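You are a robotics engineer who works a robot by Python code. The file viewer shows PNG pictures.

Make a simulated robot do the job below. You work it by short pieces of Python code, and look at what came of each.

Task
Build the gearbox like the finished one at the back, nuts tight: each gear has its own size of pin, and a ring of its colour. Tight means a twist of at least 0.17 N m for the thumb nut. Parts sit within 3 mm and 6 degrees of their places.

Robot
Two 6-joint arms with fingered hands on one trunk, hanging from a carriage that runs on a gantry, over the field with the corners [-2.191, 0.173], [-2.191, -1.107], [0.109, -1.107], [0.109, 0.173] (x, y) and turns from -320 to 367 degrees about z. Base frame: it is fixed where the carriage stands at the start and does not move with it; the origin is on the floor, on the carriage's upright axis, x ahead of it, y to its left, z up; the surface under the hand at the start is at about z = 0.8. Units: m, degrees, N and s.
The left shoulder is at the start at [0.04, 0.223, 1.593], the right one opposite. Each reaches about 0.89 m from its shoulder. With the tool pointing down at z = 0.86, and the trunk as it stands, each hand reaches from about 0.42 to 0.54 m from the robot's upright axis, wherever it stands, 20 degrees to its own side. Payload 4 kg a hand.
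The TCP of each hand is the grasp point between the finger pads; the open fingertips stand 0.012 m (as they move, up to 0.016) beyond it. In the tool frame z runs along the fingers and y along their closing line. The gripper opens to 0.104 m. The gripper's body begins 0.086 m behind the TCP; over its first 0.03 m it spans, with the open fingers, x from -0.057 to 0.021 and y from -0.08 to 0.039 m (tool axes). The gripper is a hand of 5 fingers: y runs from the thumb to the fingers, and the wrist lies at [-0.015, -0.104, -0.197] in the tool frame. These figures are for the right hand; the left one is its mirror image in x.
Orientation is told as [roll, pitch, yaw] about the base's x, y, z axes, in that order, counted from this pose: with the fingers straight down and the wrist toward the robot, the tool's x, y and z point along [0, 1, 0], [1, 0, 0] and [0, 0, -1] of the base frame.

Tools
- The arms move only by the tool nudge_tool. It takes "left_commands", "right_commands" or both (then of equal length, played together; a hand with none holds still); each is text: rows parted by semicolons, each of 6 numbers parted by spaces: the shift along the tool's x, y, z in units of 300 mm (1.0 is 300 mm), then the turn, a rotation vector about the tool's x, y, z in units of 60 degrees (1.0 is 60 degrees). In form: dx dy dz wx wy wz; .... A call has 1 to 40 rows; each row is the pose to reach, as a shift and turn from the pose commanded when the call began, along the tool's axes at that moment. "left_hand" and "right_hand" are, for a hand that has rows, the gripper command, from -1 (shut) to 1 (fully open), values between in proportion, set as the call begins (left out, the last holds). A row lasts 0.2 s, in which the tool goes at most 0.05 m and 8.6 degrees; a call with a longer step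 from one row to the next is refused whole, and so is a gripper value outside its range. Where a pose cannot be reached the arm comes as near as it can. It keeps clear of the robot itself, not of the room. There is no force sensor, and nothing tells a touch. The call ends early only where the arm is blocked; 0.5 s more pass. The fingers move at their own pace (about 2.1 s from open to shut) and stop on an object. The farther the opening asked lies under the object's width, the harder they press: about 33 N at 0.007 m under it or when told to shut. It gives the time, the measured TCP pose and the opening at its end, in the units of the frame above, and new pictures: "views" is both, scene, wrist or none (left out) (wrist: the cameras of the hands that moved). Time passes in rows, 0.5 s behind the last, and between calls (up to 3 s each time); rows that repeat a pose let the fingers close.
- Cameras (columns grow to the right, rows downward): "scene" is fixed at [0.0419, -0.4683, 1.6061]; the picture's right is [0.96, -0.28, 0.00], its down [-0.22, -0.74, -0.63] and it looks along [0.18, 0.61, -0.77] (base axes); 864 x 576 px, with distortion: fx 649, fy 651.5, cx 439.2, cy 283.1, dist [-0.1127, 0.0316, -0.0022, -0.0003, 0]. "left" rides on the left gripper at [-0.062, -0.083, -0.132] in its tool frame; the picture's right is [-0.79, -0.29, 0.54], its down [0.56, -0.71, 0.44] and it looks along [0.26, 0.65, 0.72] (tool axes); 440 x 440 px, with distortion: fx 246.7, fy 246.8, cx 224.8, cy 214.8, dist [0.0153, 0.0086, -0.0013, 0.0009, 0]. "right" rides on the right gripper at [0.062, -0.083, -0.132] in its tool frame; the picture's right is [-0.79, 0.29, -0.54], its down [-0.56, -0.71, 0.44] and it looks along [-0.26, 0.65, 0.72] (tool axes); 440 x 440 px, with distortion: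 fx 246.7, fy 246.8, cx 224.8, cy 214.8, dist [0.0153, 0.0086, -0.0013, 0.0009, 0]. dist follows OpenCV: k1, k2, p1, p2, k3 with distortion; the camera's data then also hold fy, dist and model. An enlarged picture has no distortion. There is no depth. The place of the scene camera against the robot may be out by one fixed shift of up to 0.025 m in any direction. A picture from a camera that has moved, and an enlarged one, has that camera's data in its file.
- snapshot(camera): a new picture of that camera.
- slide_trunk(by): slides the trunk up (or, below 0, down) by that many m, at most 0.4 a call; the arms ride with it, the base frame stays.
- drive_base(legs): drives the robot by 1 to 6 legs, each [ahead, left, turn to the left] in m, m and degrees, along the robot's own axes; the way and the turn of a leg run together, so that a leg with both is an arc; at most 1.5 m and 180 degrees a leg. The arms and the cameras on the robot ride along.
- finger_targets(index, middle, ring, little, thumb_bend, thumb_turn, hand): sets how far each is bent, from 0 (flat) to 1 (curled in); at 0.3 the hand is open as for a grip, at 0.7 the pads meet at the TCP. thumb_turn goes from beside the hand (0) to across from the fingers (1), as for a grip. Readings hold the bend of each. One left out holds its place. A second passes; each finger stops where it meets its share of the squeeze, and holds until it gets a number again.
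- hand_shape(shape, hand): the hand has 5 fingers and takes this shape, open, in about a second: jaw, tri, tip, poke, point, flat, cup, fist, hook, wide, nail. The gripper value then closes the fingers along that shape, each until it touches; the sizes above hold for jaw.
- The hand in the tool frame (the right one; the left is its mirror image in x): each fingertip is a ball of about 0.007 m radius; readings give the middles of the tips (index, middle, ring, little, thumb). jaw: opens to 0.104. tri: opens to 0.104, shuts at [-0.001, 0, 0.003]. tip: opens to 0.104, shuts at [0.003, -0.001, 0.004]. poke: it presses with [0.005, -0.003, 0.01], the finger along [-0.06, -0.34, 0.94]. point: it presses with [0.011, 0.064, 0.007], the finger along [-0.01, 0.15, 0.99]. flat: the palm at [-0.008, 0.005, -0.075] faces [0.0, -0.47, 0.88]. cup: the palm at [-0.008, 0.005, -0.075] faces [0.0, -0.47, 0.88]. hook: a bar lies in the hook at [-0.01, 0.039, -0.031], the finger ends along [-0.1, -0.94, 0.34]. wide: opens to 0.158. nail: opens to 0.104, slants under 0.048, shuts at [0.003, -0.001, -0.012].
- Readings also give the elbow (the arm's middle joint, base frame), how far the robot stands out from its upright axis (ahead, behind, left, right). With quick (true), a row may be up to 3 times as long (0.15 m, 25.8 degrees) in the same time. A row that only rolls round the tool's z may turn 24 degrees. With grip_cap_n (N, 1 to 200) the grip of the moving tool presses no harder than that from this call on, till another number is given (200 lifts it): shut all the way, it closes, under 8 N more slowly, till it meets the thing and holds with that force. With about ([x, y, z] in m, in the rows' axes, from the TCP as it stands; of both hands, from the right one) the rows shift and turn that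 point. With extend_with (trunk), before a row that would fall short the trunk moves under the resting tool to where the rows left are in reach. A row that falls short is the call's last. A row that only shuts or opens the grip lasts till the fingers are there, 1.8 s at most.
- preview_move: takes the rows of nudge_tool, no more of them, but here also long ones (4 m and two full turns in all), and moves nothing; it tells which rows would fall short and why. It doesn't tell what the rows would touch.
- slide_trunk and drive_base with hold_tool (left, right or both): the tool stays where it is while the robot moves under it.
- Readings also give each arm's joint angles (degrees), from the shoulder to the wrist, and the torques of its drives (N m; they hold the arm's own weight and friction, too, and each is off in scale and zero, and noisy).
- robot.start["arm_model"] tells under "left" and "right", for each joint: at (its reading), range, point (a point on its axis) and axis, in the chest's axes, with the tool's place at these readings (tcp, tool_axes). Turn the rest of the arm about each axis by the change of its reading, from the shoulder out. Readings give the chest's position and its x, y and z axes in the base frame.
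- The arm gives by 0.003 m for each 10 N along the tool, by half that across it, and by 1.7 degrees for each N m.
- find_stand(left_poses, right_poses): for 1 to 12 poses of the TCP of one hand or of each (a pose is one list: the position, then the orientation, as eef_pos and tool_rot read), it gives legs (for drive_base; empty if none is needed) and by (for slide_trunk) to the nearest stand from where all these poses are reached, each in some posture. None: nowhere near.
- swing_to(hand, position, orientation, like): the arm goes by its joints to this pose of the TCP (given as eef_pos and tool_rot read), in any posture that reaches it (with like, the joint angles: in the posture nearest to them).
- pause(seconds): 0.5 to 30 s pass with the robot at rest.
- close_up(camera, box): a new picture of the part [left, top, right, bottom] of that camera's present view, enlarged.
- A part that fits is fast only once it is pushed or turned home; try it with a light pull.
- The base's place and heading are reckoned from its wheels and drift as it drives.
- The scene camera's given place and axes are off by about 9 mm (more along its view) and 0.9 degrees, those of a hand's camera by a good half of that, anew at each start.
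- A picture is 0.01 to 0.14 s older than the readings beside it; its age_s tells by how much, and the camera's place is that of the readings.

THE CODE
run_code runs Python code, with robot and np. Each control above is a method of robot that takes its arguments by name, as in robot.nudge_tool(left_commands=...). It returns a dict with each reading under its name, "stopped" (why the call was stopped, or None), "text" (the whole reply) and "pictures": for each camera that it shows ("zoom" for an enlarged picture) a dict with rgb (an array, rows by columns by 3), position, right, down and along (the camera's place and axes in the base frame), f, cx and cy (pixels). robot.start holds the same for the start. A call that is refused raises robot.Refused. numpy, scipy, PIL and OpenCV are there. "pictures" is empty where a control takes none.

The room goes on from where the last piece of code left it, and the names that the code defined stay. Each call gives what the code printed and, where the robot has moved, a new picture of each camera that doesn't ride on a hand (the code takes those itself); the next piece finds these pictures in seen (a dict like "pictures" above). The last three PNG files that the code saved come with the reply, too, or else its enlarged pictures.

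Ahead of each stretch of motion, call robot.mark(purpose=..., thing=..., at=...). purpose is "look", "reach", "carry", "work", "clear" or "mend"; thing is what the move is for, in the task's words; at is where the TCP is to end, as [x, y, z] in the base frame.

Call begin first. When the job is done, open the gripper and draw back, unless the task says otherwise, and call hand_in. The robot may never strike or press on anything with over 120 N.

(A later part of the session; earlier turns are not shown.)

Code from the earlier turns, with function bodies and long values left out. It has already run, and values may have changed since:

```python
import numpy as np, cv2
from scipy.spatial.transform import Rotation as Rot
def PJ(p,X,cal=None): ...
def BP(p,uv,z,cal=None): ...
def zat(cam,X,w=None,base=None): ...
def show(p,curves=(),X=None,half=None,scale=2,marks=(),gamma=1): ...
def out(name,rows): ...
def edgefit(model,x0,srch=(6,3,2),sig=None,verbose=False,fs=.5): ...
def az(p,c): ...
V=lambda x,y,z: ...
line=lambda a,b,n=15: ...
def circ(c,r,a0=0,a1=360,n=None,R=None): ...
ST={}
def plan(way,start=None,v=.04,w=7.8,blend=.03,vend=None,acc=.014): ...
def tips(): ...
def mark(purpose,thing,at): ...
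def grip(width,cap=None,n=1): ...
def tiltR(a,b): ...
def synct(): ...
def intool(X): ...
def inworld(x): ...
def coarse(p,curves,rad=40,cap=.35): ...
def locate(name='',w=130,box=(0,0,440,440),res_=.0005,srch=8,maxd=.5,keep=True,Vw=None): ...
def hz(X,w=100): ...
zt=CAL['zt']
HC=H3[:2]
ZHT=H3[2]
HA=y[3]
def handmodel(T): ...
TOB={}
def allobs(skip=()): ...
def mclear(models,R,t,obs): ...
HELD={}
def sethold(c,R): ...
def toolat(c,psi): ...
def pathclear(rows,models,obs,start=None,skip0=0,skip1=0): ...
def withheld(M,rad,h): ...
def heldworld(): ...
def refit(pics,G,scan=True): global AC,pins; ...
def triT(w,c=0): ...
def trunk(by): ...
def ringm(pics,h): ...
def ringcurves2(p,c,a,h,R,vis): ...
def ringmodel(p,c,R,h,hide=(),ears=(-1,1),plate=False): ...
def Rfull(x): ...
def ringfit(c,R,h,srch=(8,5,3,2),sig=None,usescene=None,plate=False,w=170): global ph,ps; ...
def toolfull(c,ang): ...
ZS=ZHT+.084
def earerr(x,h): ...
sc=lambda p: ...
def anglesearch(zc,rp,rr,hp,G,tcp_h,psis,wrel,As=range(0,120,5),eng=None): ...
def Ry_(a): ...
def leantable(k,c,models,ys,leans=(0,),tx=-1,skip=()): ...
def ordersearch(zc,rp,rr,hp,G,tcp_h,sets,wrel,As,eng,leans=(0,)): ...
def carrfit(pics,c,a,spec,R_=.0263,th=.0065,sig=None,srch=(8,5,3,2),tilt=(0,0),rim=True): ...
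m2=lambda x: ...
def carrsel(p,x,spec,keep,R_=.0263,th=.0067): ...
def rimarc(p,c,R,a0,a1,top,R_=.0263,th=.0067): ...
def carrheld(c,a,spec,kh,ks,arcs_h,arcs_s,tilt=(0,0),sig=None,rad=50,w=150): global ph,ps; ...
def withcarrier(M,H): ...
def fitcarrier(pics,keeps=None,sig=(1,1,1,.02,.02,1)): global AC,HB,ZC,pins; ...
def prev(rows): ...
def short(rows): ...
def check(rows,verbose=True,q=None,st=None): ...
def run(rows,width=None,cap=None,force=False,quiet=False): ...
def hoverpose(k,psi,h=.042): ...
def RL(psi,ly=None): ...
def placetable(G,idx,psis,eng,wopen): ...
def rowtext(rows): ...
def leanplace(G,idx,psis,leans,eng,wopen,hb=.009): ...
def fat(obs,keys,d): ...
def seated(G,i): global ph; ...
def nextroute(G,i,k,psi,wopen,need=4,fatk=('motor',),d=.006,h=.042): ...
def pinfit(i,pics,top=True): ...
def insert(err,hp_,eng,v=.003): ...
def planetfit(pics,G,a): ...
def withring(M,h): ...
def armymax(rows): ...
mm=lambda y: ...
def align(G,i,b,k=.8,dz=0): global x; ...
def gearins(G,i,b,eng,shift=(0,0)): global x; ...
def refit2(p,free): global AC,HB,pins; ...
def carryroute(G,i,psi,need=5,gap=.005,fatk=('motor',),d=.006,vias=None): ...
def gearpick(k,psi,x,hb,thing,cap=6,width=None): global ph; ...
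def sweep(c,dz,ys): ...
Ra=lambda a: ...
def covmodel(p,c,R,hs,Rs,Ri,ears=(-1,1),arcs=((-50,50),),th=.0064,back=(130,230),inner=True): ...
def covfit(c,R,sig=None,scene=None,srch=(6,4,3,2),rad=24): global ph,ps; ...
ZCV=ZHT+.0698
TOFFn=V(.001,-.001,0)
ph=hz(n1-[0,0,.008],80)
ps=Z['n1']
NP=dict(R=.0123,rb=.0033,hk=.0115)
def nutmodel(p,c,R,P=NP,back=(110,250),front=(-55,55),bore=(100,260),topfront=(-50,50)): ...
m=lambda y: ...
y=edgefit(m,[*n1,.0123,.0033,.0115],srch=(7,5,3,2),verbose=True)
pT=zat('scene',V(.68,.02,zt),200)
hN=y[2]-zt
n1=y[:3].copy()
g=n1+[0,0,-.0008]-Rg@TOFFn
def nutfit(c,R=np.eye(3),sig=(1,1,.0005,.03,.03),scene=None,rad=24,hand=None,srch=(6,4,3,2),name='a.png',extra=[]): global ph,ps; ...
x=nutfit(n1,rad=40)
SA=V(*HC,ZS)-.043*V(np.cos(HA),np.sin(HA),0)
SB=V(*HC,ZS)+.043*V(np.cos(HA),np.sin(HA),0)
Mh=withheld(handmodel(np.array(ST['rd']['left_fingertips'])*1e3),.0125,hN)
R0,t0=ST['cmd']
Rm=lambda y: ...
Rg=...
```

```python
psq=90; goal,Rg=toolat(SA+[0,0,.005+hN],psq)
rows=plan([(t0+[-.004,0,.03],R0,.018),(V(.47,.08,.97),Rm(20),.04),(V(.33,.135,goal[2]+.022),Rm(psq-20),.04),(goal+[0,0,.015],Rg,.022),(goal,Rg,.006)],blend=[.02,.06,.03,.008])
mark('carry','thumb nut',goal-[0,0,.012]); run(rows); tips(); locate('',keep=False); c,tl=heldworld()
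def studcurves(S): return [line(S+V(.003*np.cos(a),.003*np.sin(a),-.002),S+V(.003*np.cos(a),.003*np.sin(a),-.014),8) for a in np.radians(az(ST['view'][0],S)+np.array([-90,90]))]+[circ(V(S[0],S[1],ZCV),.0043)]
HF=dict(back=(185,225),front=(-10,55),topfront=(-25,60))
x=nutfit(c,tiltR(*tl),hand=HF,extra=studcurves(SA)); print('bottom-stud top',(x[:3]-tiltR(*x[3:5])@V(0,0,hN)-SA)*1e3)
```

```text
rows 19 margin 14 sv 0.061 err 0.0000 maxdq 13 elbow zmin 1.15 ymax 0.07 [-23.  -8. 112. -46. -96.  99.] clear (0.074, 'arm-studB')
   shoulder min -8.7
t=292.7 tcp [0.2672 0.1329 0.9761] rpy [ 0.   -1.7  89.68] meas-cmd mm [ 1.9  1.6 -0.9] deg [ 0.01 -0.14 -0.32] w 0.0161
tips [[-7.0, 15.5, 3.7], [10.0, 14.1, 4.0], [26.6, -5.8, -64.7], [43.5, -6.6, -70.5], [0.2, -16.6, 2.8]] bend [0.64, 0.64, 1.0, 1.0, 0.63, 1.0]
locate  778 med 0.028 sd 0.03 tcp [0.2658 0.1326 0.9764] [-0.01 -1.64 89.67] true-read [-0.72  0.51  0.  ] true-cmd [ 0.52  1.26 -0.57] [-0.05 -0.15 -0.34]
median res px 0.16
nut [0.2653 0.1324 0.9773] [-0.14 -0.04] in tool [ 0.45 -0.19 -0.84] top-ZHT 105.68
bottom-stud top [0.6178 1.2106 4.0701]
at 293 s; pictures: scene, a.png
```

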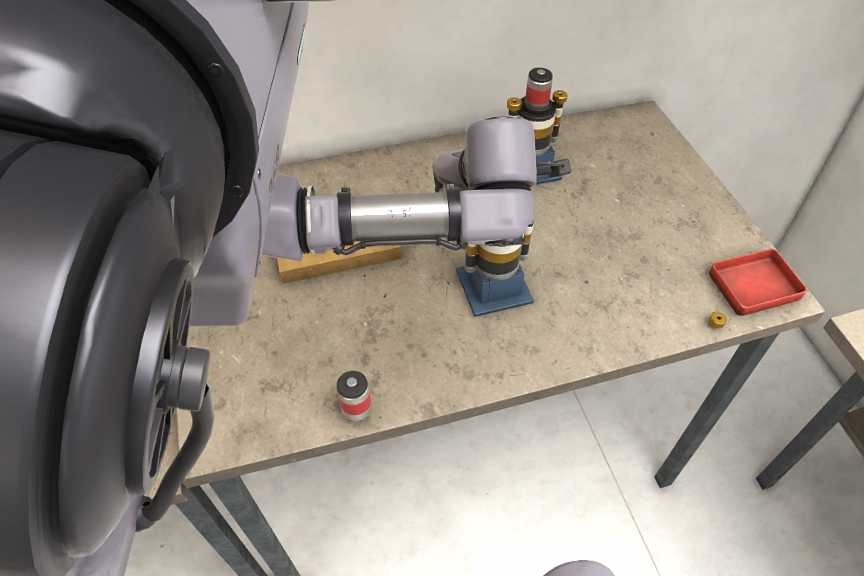

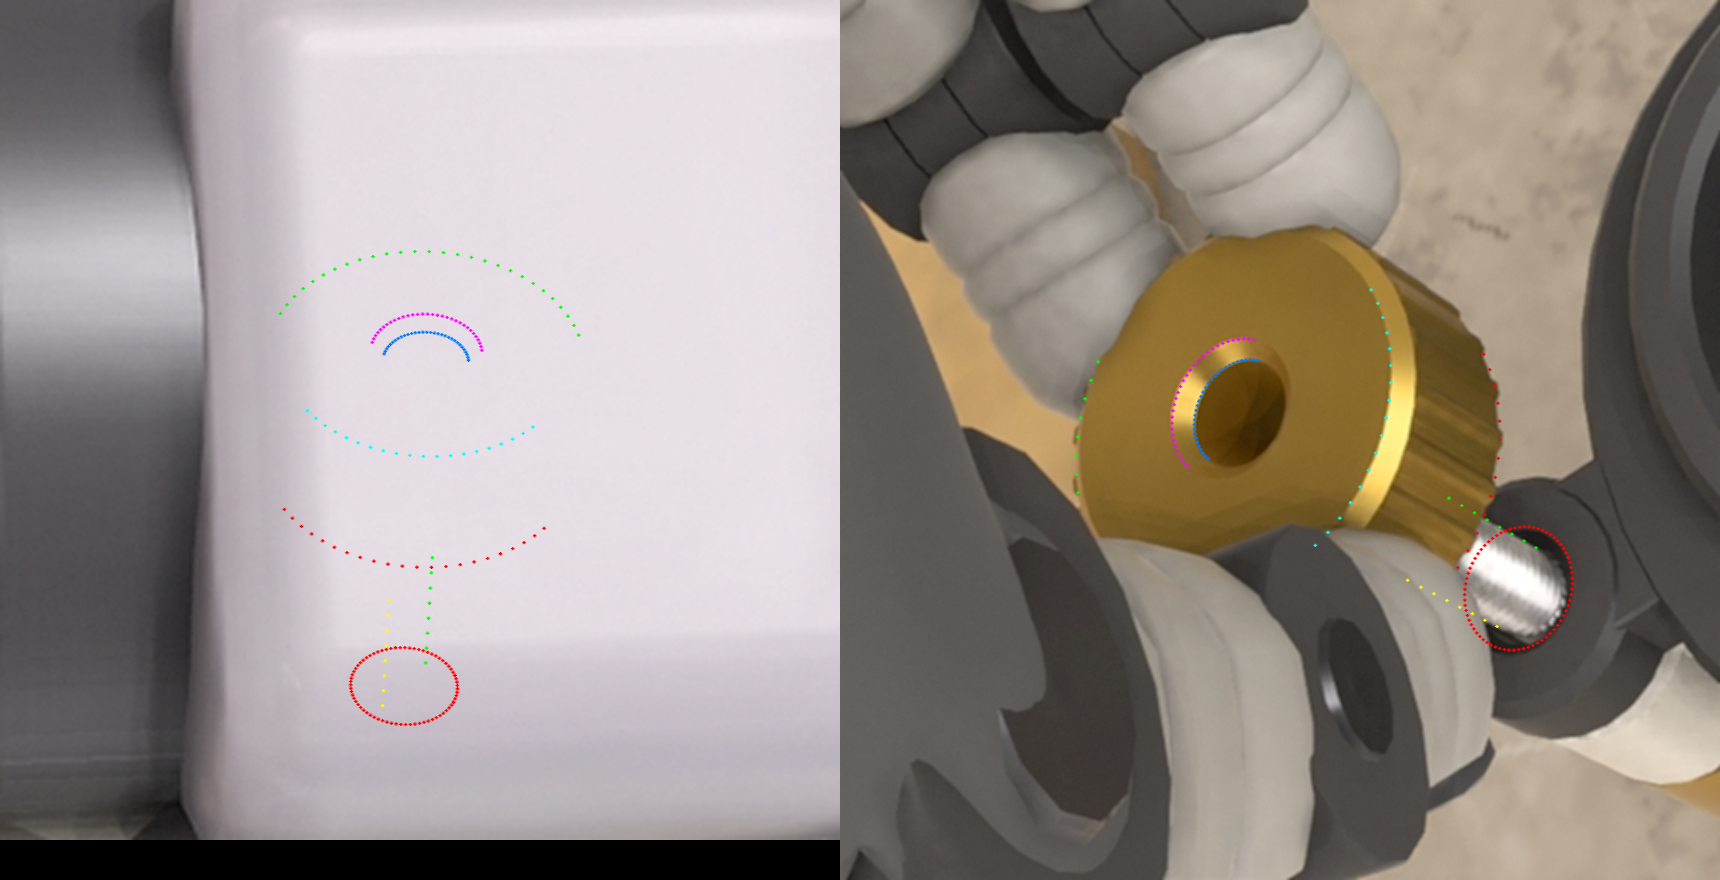

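```python
sethold(x[:3],tiltR(*x[3:5])); synct(); R,t=ST['cmd']; d=V(-.0006,-.0011,0)
run(plan([(t+d-[0,0,.002],R,.002),(t+d-[0,0,.0095],R,.0025)],blend=.001)); tips(); locate('',keep=False); c,tl=heldworld(); print(ST['rd']['left_joint torques'])
x=nutfit(c,tiltR(*tl),hand=HF,extra=studcurves(SA)); print('bottom-stud top',(x[:3]-tiltR(*x[3:5])@V(0,0,hN)-SA)*1e3)
```

```text
rows 5 margin 15 sv 0.126 err 0.0000 maxdq 0 elbow zmin 1.17 ymax 0.04 [-23.  -8. 110. -45. -94. 101.] clear (0.111, 'wrist-studA')
   shoulder min -8.3
t=294.0 tcp [0.2664 0.1318 0.9653] rpy [ 0.   -1.6  89.68] meas-cmd mm [ 1.2  0.3 -1.6] deg [-0.04  0.01  0.01] w 0.0161
tips [[-7.0, 15.5, 3.7], [10.0, 14.1, 4.0], [26.6, -5.8, -64.7], [43.5, -6.6, -70.5], [0.2, -16.6, 2.8]] bend [0.64, 0.64, 1.0, 1.0, 0.63, 1.0]
locate  794 med 0.030 sd 0.03 tcp [0.2647 0.1316 0.9673] [ 0.02 -1.64 89.6 ] true-read [ 0.24 -0.03  0.55] true-cmd [-0.51  0.1   0.31] [-0.    0.03 -0.07]
[1.64, 0.37, -0.44, 5.8, -1.73, -0.06, -0.04]
median res px 0.18
nut [0.2642 0.1314 0.9681] [-0.06 -0.43] in tool [ 0.44 -0.21 -0.85] top-ZHT 96.49
bottom-stud top [-0.3614  0.2186 -5.1134]
at 294 s; pictures: scene, a.png
```

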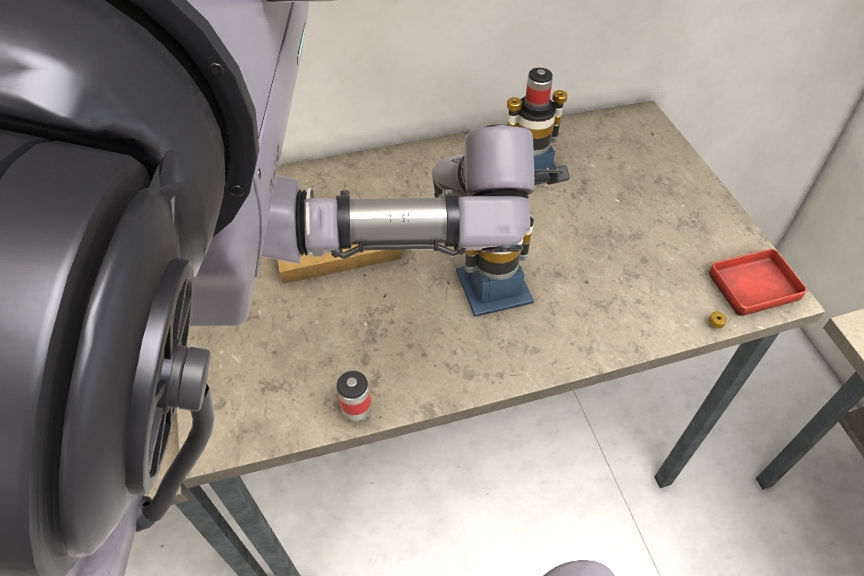

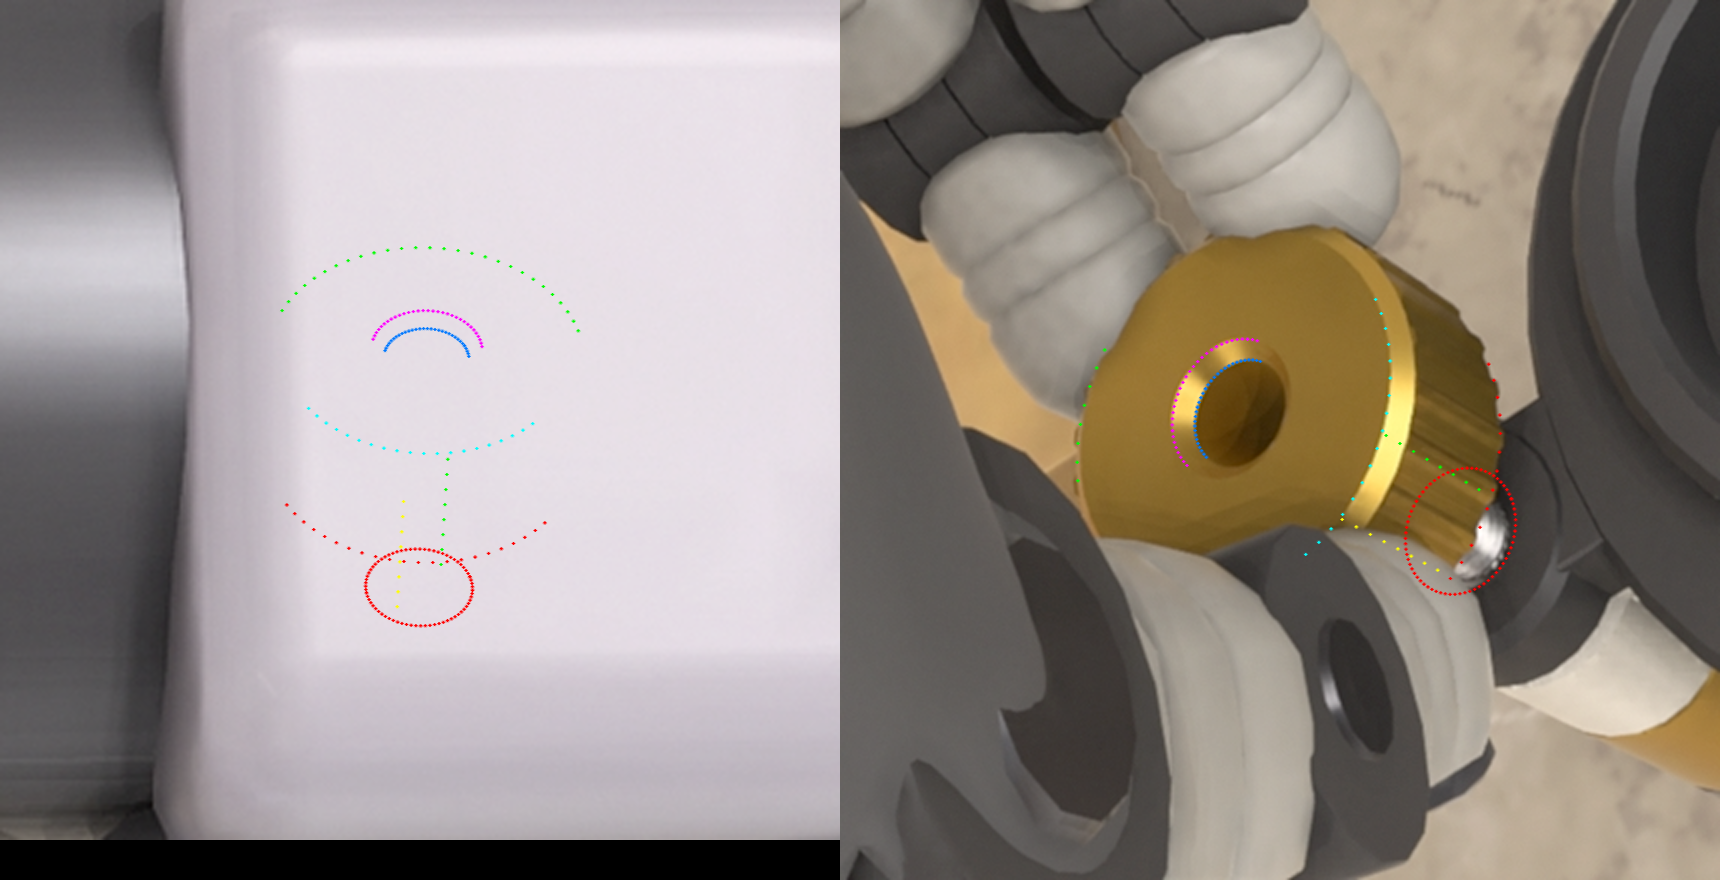

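```python
import inspect
from PIL import Image
s=robot.snapshot(camera='scene')['pictures']['scene']; Image.fromarray(s['rgb']).resize((1296,864),Image.LANCZOS).save('s.png')
c=inworld(HELD['c']); print(c, (c[2]-ZHT)*1e3)
x=nutfit(c,hand=HF,name='a.png')
h=robot.snapshot(camera='left')['pictures']['left']; Image.fromarray(h['rgb']).resize((880,880),Image.LANCZOS).save('h.png')
print(HF, ST['cmd'], ST['true'])
```

```text
[0.2642 0.1314 0.9681] 96.48788427914867
median res px 0.15
nut [0.2642 0.1314 0.9681] [-0.09 -0.43] in tool [ 0.44 -0.21 -0.84] top-ZHT 96.49
{'back': (185, 225), 'front': (-10, 55), 'topfront': (-25, 60)} (array([[-1.    ,  0.0058,  0.0003],
       [ 0.0058,  0.9996,  0.0286],
       [-0.0001,  0.0286, -0.9996]]), array([0.2652, 0.1315, 0.9669])) (array([[-1.    ,  0.0071, -0.0001],
       [ 0.007 ,  0.9996,  0.0286],
       [ 0.0003,  0.0285, -0.9996]]), array([0.2647, 0.1316, 0.9673]))
at 294 s; pictures: s.png, a.png, h.png
```

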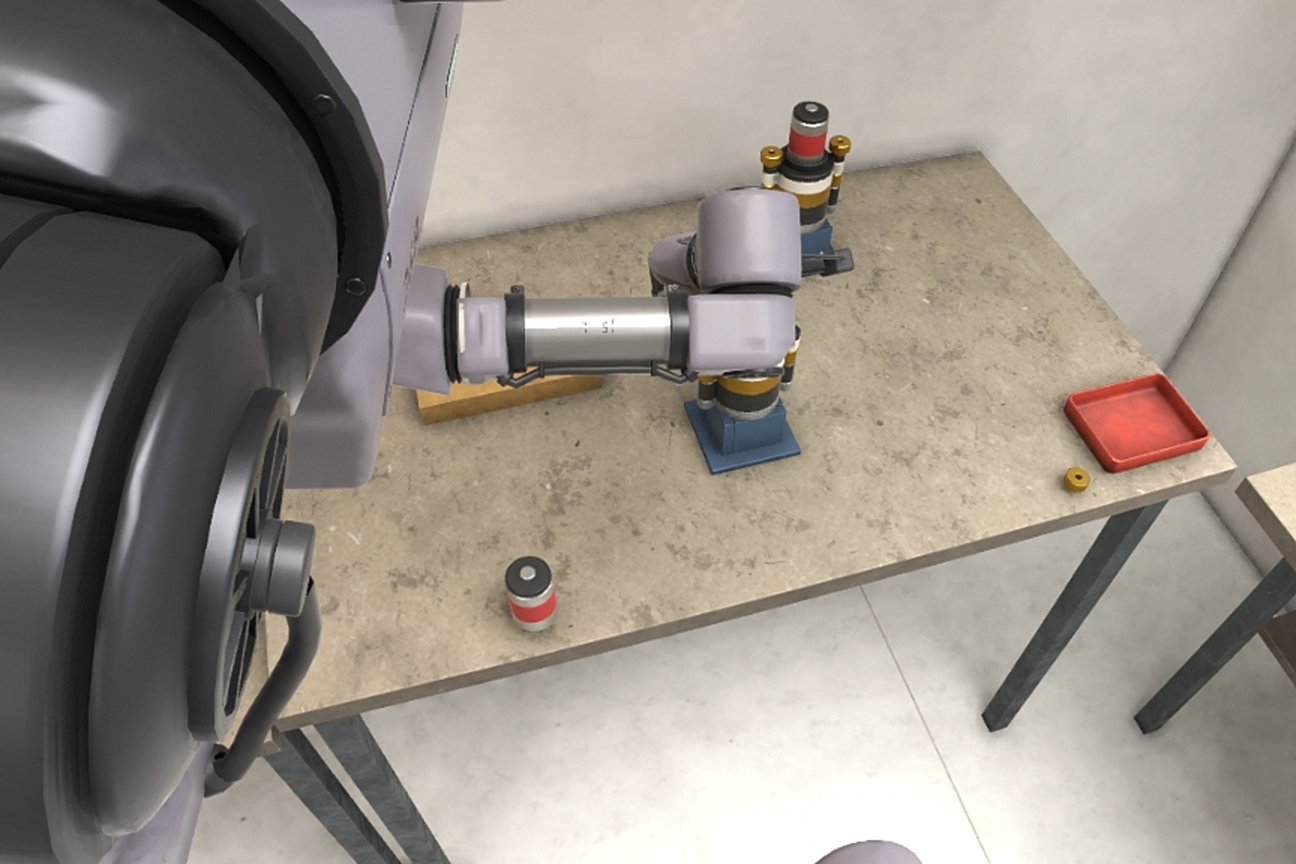

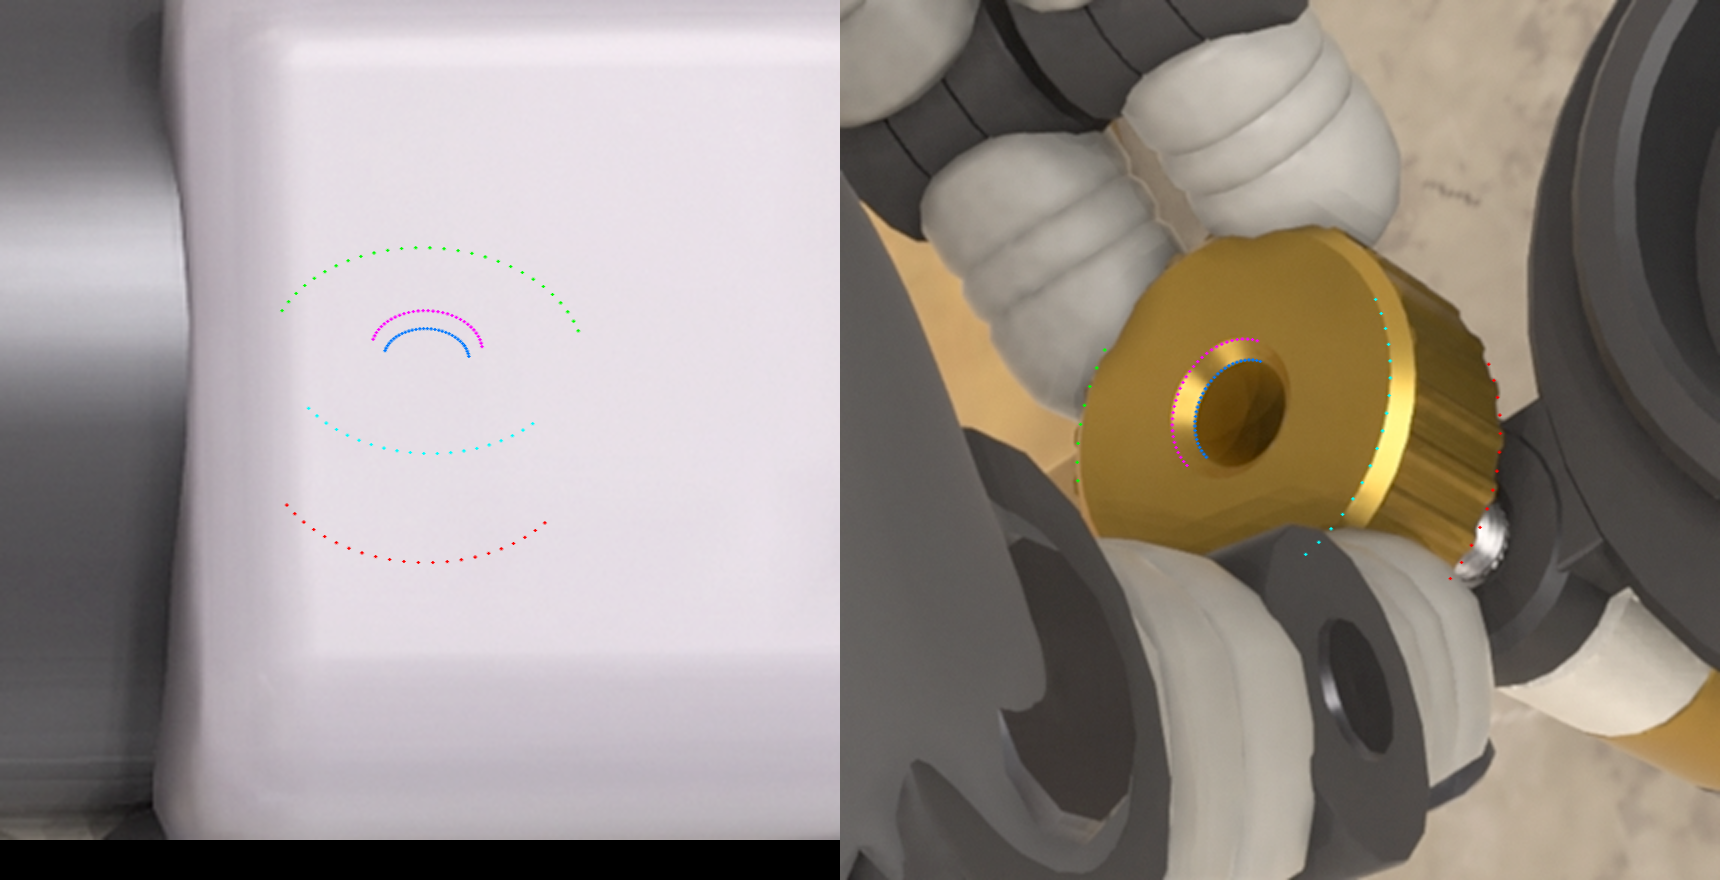

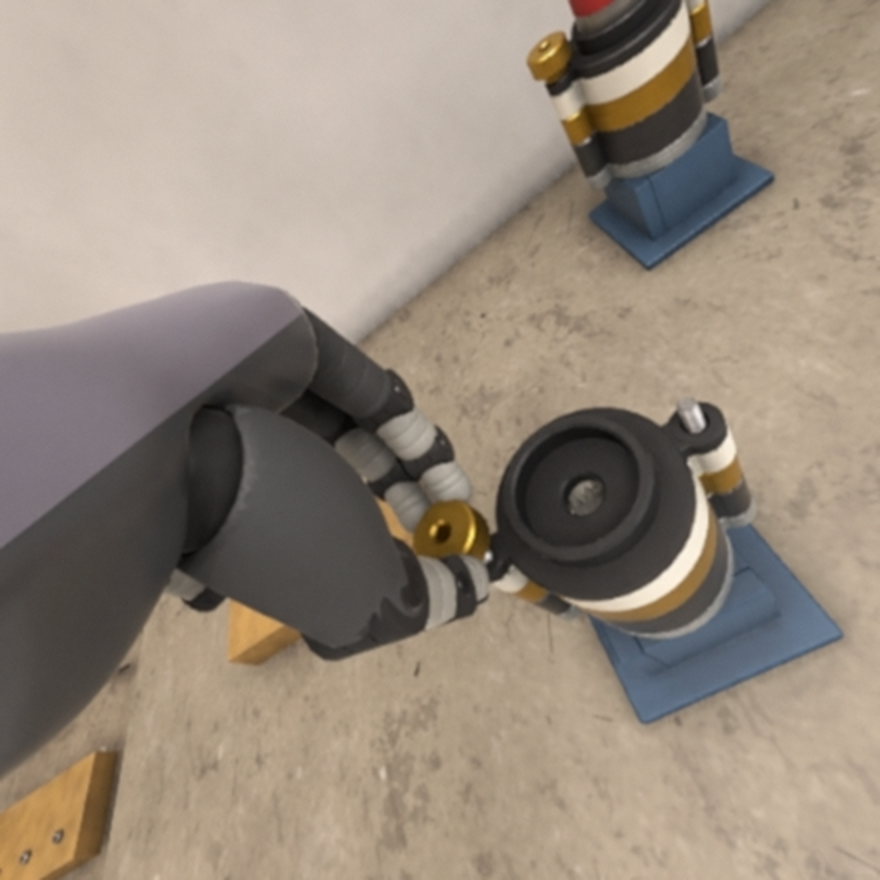

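```python
synct(); R,t=ST['cmd']
mark('carry','thumb nut',t-[0,0,.003])
run([(R,t-[0,0,.0015]),(R,t-[0,0,.003])])
locate('',keep=False)
x=nutfit(inworld(HELD['c']),hand=HF,name='a.png'); print(ST['rd']['left_joint torques'],ST['rd']['left_fingertips'])
```

```text
rows 2 margin 15 sv 0.129 err 0.0000 maxdq 0 elbow zmin 1.17 ymax 0.04 [-23.  -8. 110. -45. -94. 101.] clear (0.109, 'wrist-studA')
   shoulder min -8.1
t=294.7 tcp [0.2676 0.1303 0.9641] rpy [ 0.   -1.6  89.68] meas-cmd mm [ 2.9 -1.3 -0.2] deg [-0.04 -0.02  0.08] w 0.0162
locate  793 med 0.030 sd 0.03 tcp [0.2651 0.1318 0.9642] [-0.01 -1.62 89.62] true-read [ 0.2  -1.03  0.94] true-cmd [ 0.44  0.21 -0.06] [-0.02 -0.03  0.02]
median res px 0.19
nut [0.2647 0.1315 0.965 ] [-0.34 -0.04] in tool [ 0.47 -0.25 -0.77] top-ZHT 93.35
[1.46, 0.5, -0.45, 5.82, -1.85, -0.13, -0.07] [[-0.007, 0.0155, 0.0037], [0.01, 0.0141, 0.004], [0.0266, -0.0058, -0.0647], [0.0435, -0.0066, -0.0705], [0.0002, -0.0166, 0.0028]]
at 295 s; pictures: scene, a.png
```

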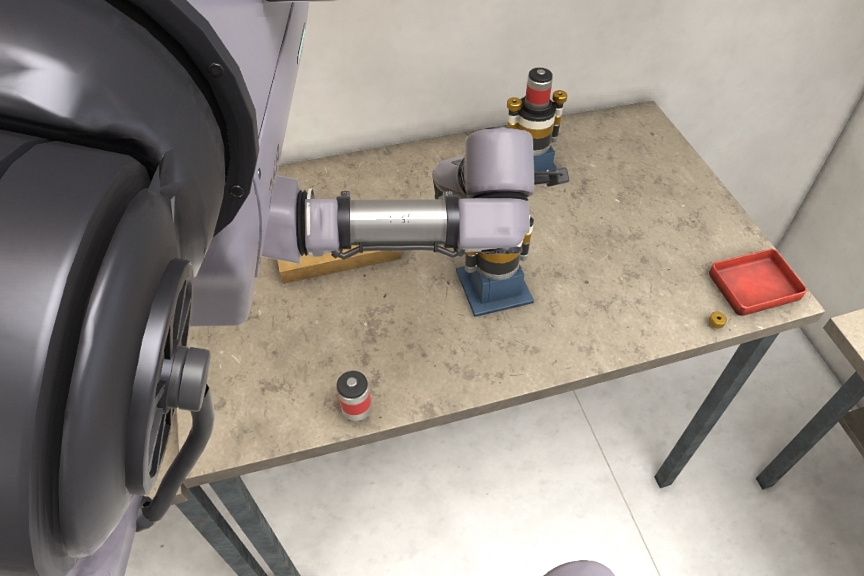

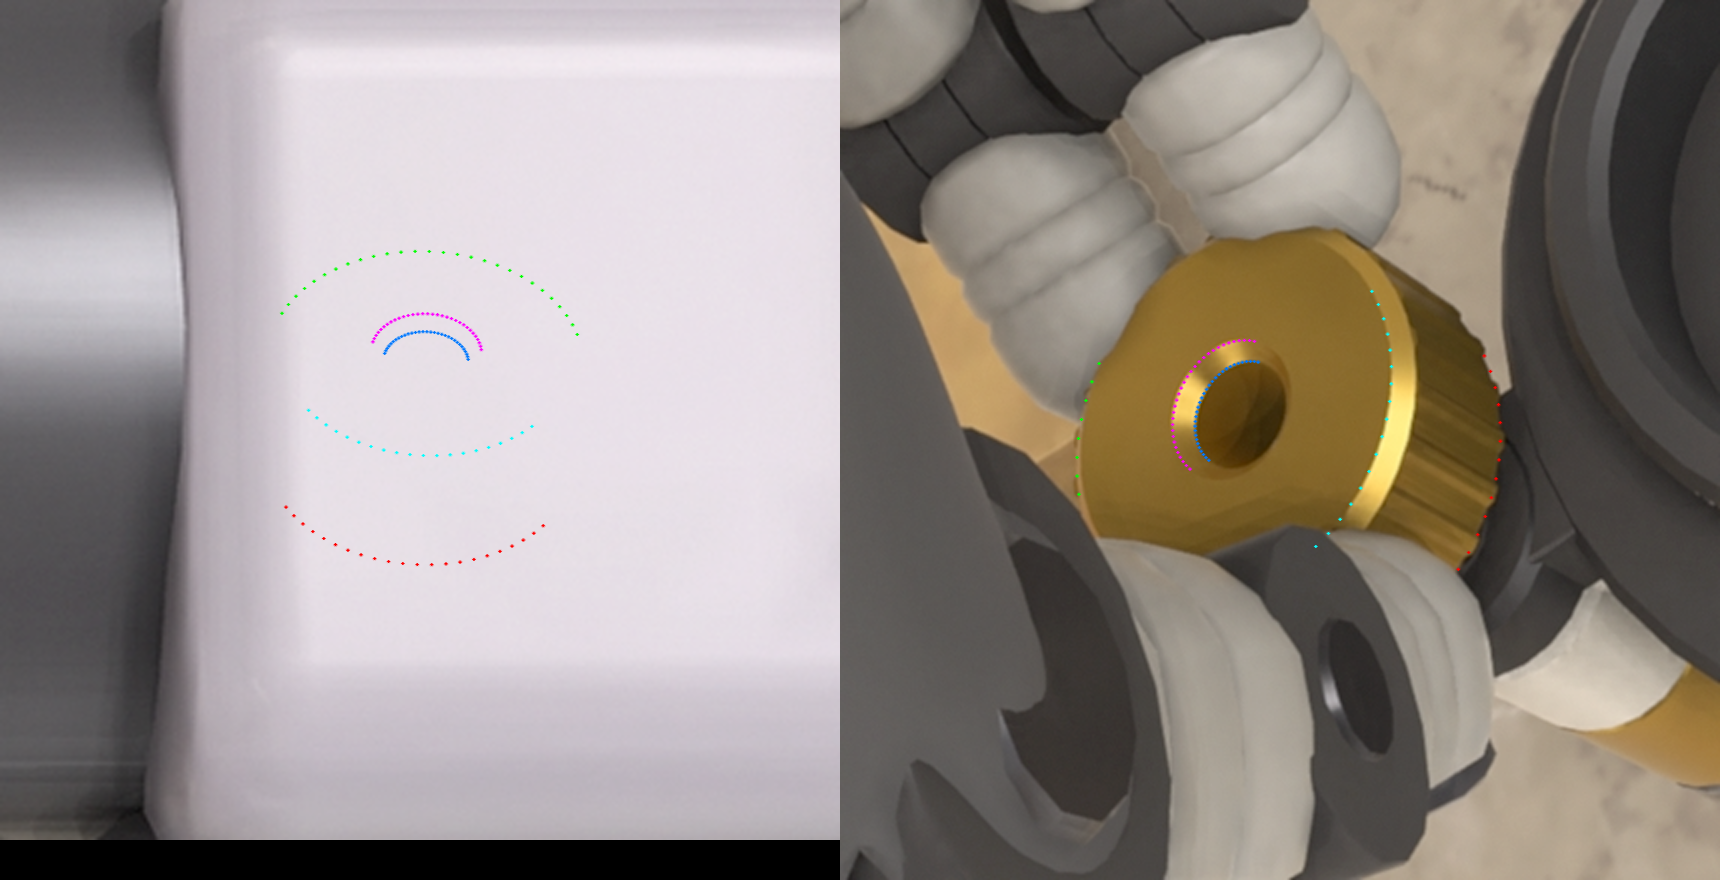

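```python
R,t=ST['cmd']
mark('carry','thumb nut',t-[0,0,.003])
run([(R,t-[0,0,.0015]),(R,t-[0,0,.003])])
locate('',keep=False)
x=nutfit(inworld(HELD['c']),hand=HF,name='a.png'); print(ST['rd']['left_joint torques'],ST['rd']['left_fingertips'])
```

```text
rows 2 margin 15 sv 0.129 err 0.0000 maxdq 0 elbow zmin 1.17 ymax 0.04 [-23.  -8. 109. -45. -93. 101.] clear (0.106, 'wrist-studA')
   shoulder min -8.0
t=295.4 tcp [0.2671 0.1311 0.9618] rpy [ 0.   -1.7  89.68] meas-cmd mm [ 2.4 -0.5  0.5] deg [ 0.06 -0.02  0.08] w 0.0161
locate  792 med 0.029 sd 0.03 tcp [0.2654 0.1316 0.9627] [-0.03 -1.64 89.61] true-read [-1.28  0.33  0.44] true-cmd [0.68 0.01 1.41] [ 0.01 -0.05  0.01]
median res px 0.16
nut [0.2646 0.1314 0.9636] [-0.26 -0.14] in tool [ 0.72 -0.22 -0.96] top-ZHT 92.01
[0.95, -0.62, -0.42, 4.6, -1.19, 0.03, -0.11] [[-0.007, 0.0155, 0.0037], [0.01, 0.0141, 0.004], [0.0266, -0.0058, -0.0647], [0.0435, -0.0066, -0.0705], [0.0005, -0.0171, 0.0028]]
at 295 s; pictures: scene, a.png
```

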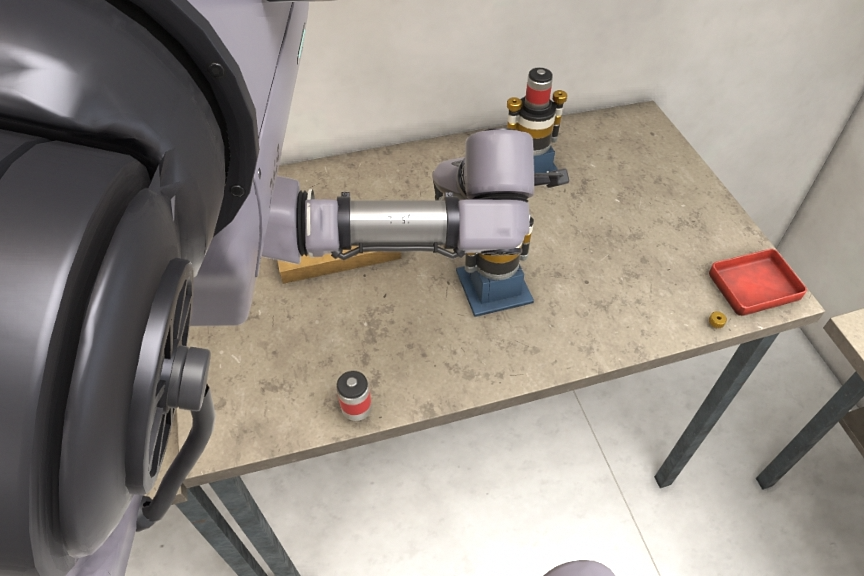

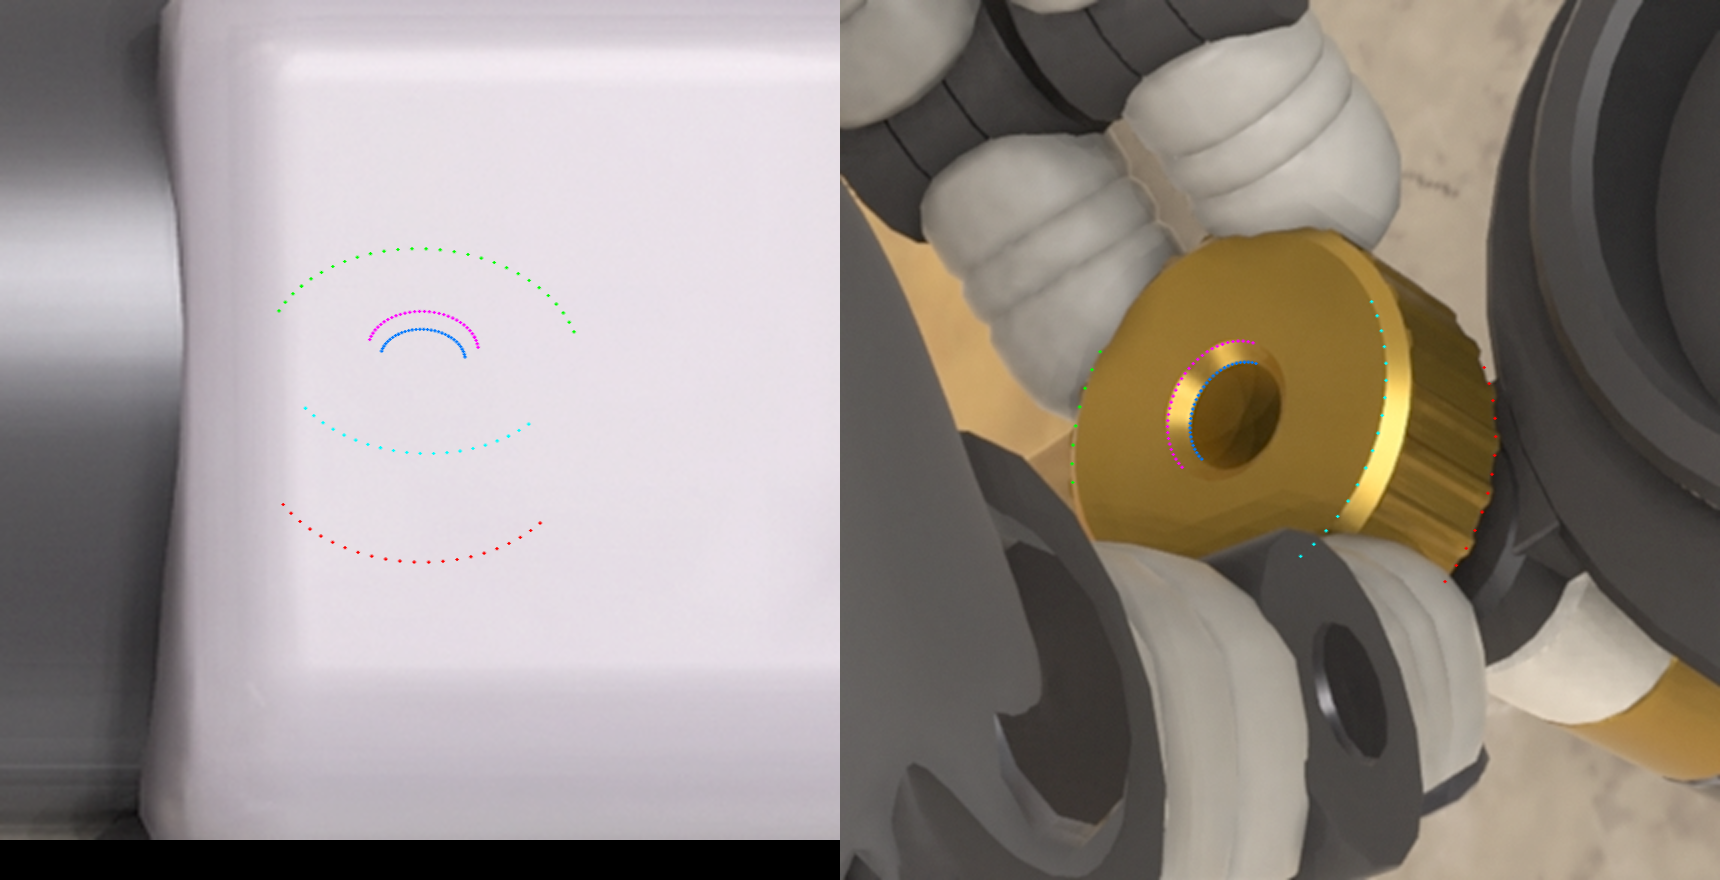

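```python
def turnrows(ax,d,dz=0,step=8.,start=None,shift=(0,0)):
    R,t=start or ST['cmd']; n=int(np.ceil(abs(d)/step))+1
    w=np.ones(n); w[0]=.5; w[-1]=.5; s=np.cumsum(w)/w.sum()
    rows=[]
    for u in s:
        Q=Rot.from_rotvec([0,0,np.radians(d*u)]).as_matrix(); a=np.r_[ax[:2],t[2]]
        rows.append((Q@R,a+Q@(t-a)+np.r_[np.array(shift)*u,dz*u]))
    return rows
R,t=ST['cmd']; HELD['c']=np.array([.00047,-.00022,-.00095])
ax=t+R@HELD['c']; rows=turnrows(ax,-90,shift=(-.0003,0))
print(prev(rows)); check(rows,True)
mark('work','thumb nut',rows[-1][1])
run(rows)
locate('',keep=False)
x=nutfit(inworld(HELD['c']),hand=HF,name='a.png'); print(ST['rd']['left_joint torques'],ST['rd']['left_fingertips'])
```

```text
every row is in reach
left fingertips at the last pose, as now bent (base frame): [[0.28, 0.123, 0.957], [0.279, 0.14, 0.957], [0.259, 0.157, 1.025], [0.256, 0.173, 1.03], [0.248, 0.131, 0.957]]
rows 13 margin 15 sv 0.094 err 0.0000 maxdq 6 elbow zmin 1.17 ymax 0.20 [-47.  15. 122. -11. -39.  34.] clear (0.106, 'wrist-studA')
   shoulder min -8.3
rows 13 margin 15 sv 0.094 err 0.0000 maxdq 6 elbow zmin 1.17 ymax 0.20 [-47.  15. 122. -11. -39.  34.] clear (0.106, 'wrist-studA')
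   shoulder min -8.3
t=298.4 tcp [0.2647 0.1312 0.9601] rpy [ 0.2  -1.5  -0.22] meas-cmd mm [ 0.5  0.3 -1.2] deg [0.18 0.14 0.19] w 0.0142
locate  922 med 0.023 sd 0.03 tcp [0.2651 0.1312 0.9609] [ 0.31 -1.5  -0.36] true-read [ 0.02  1.7  -0.48] true-cmd [ 0.93  0.33 -0.35] [0.29 0.14 0.05]
median res px 0.13
nut [0.265  0.1314 0.9636] [-0.24  0.01] in tool [ 0.22 -0.06 -2.65] top-ZHT 91.96
[-3.01, 4.31, -0.38, 6.12, -1.31, 0.99, -0.04] [[-0.007, 0.0127, 0.0025], [0.0104, 0.0111, 0.0036], [0.0266, -0.0058, -0.0647], [0.0435, -0.0066, -0.0705], [0.0001, -0.0146, 0.0024]]
at 298 s; pictures: scene, a.png
```

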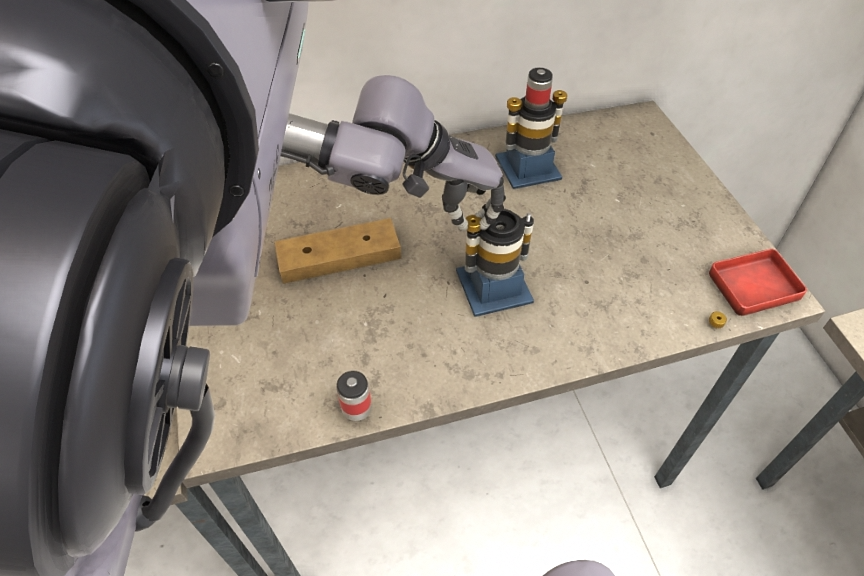

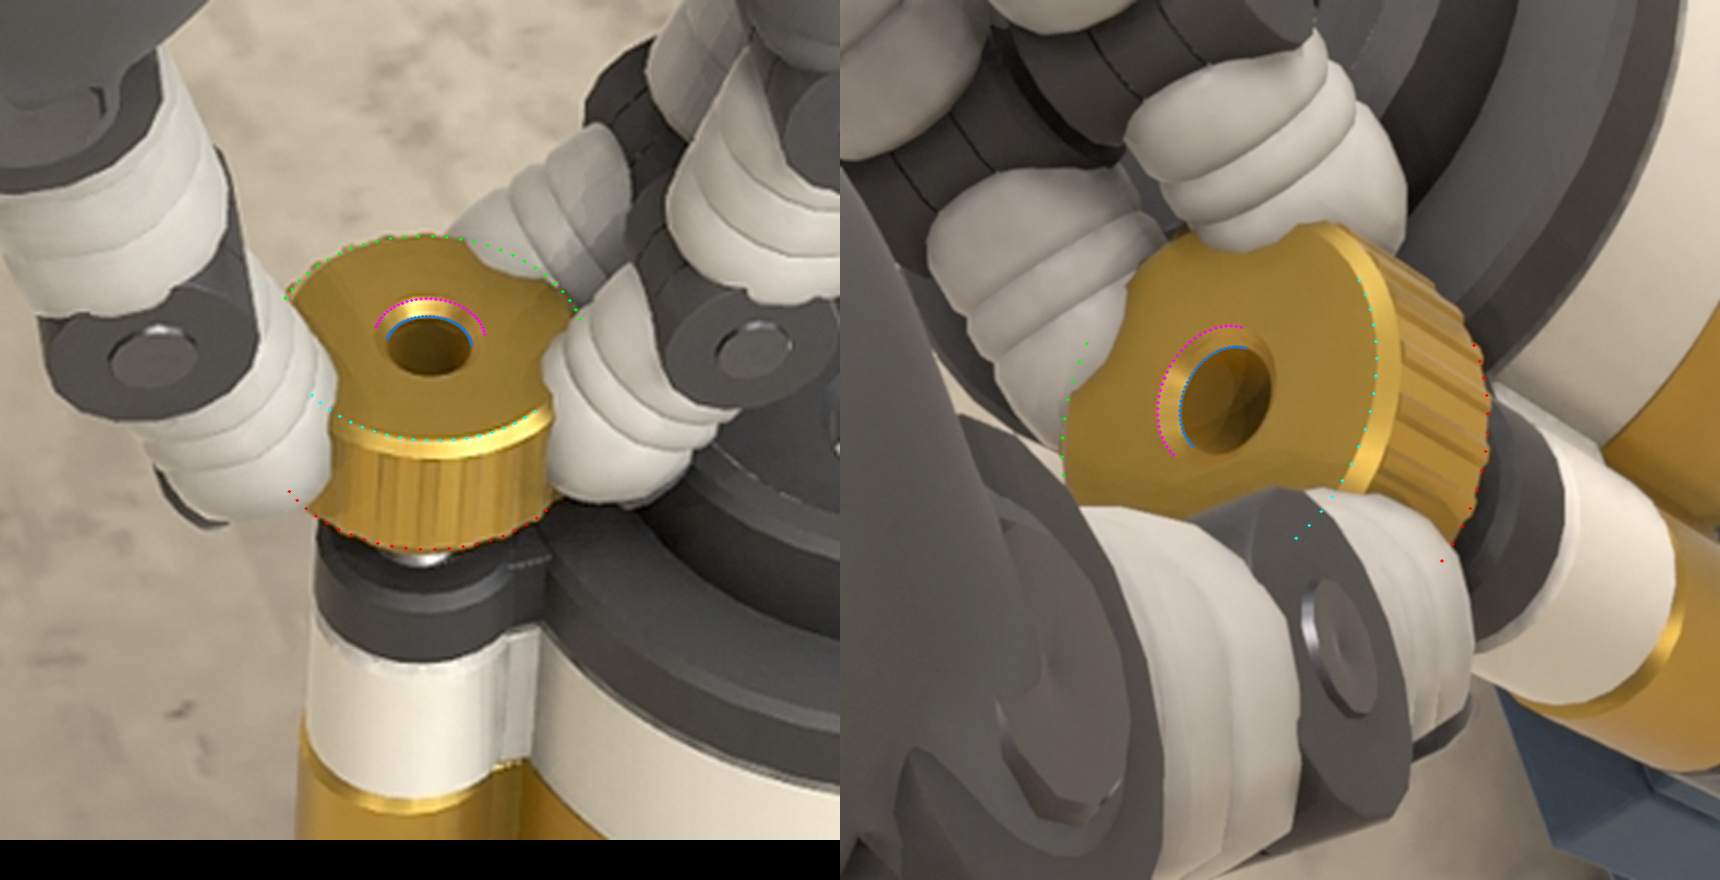

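```python
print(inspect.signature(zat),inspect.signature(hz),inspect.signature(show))
pA=zat('scene',SA+[0,0,-.004]); ph1=ph
def crop(p,X,half,sc,gamma=.7): return show(p,[],X,half,sc,gamma=gamma)
pn2=zat('scene',np.array([.620,-.038,zt+.008])); pr=zat('scene',np.array([.470,.390,ZHT+.07]))
out('a.png',[[crop(pA,SA+[0,0,-.004],110,4),crop(pn2,np.array([.620,-.038,zt+.008]),110,4)]])
out('b.png',[[crop(pr,np.array([.470,.390,ZHT+.08]),210,4)]])
hr=robot.snapshot(camera='left')['pictures']['left']; Image.fromarray(hr['rgb']).resize((880,880),Image.LANCZOS).save('h.png')
print(ST['rd']['left_bend'],ST['rd']['left_gripper_width'])
```

```text
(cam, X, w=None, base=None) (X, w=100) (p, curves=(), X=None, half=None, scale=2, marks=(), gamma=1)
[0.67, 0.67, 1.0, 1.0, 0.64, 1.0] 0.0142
at 298 s; pictures: a.png, b.png, h.png
```

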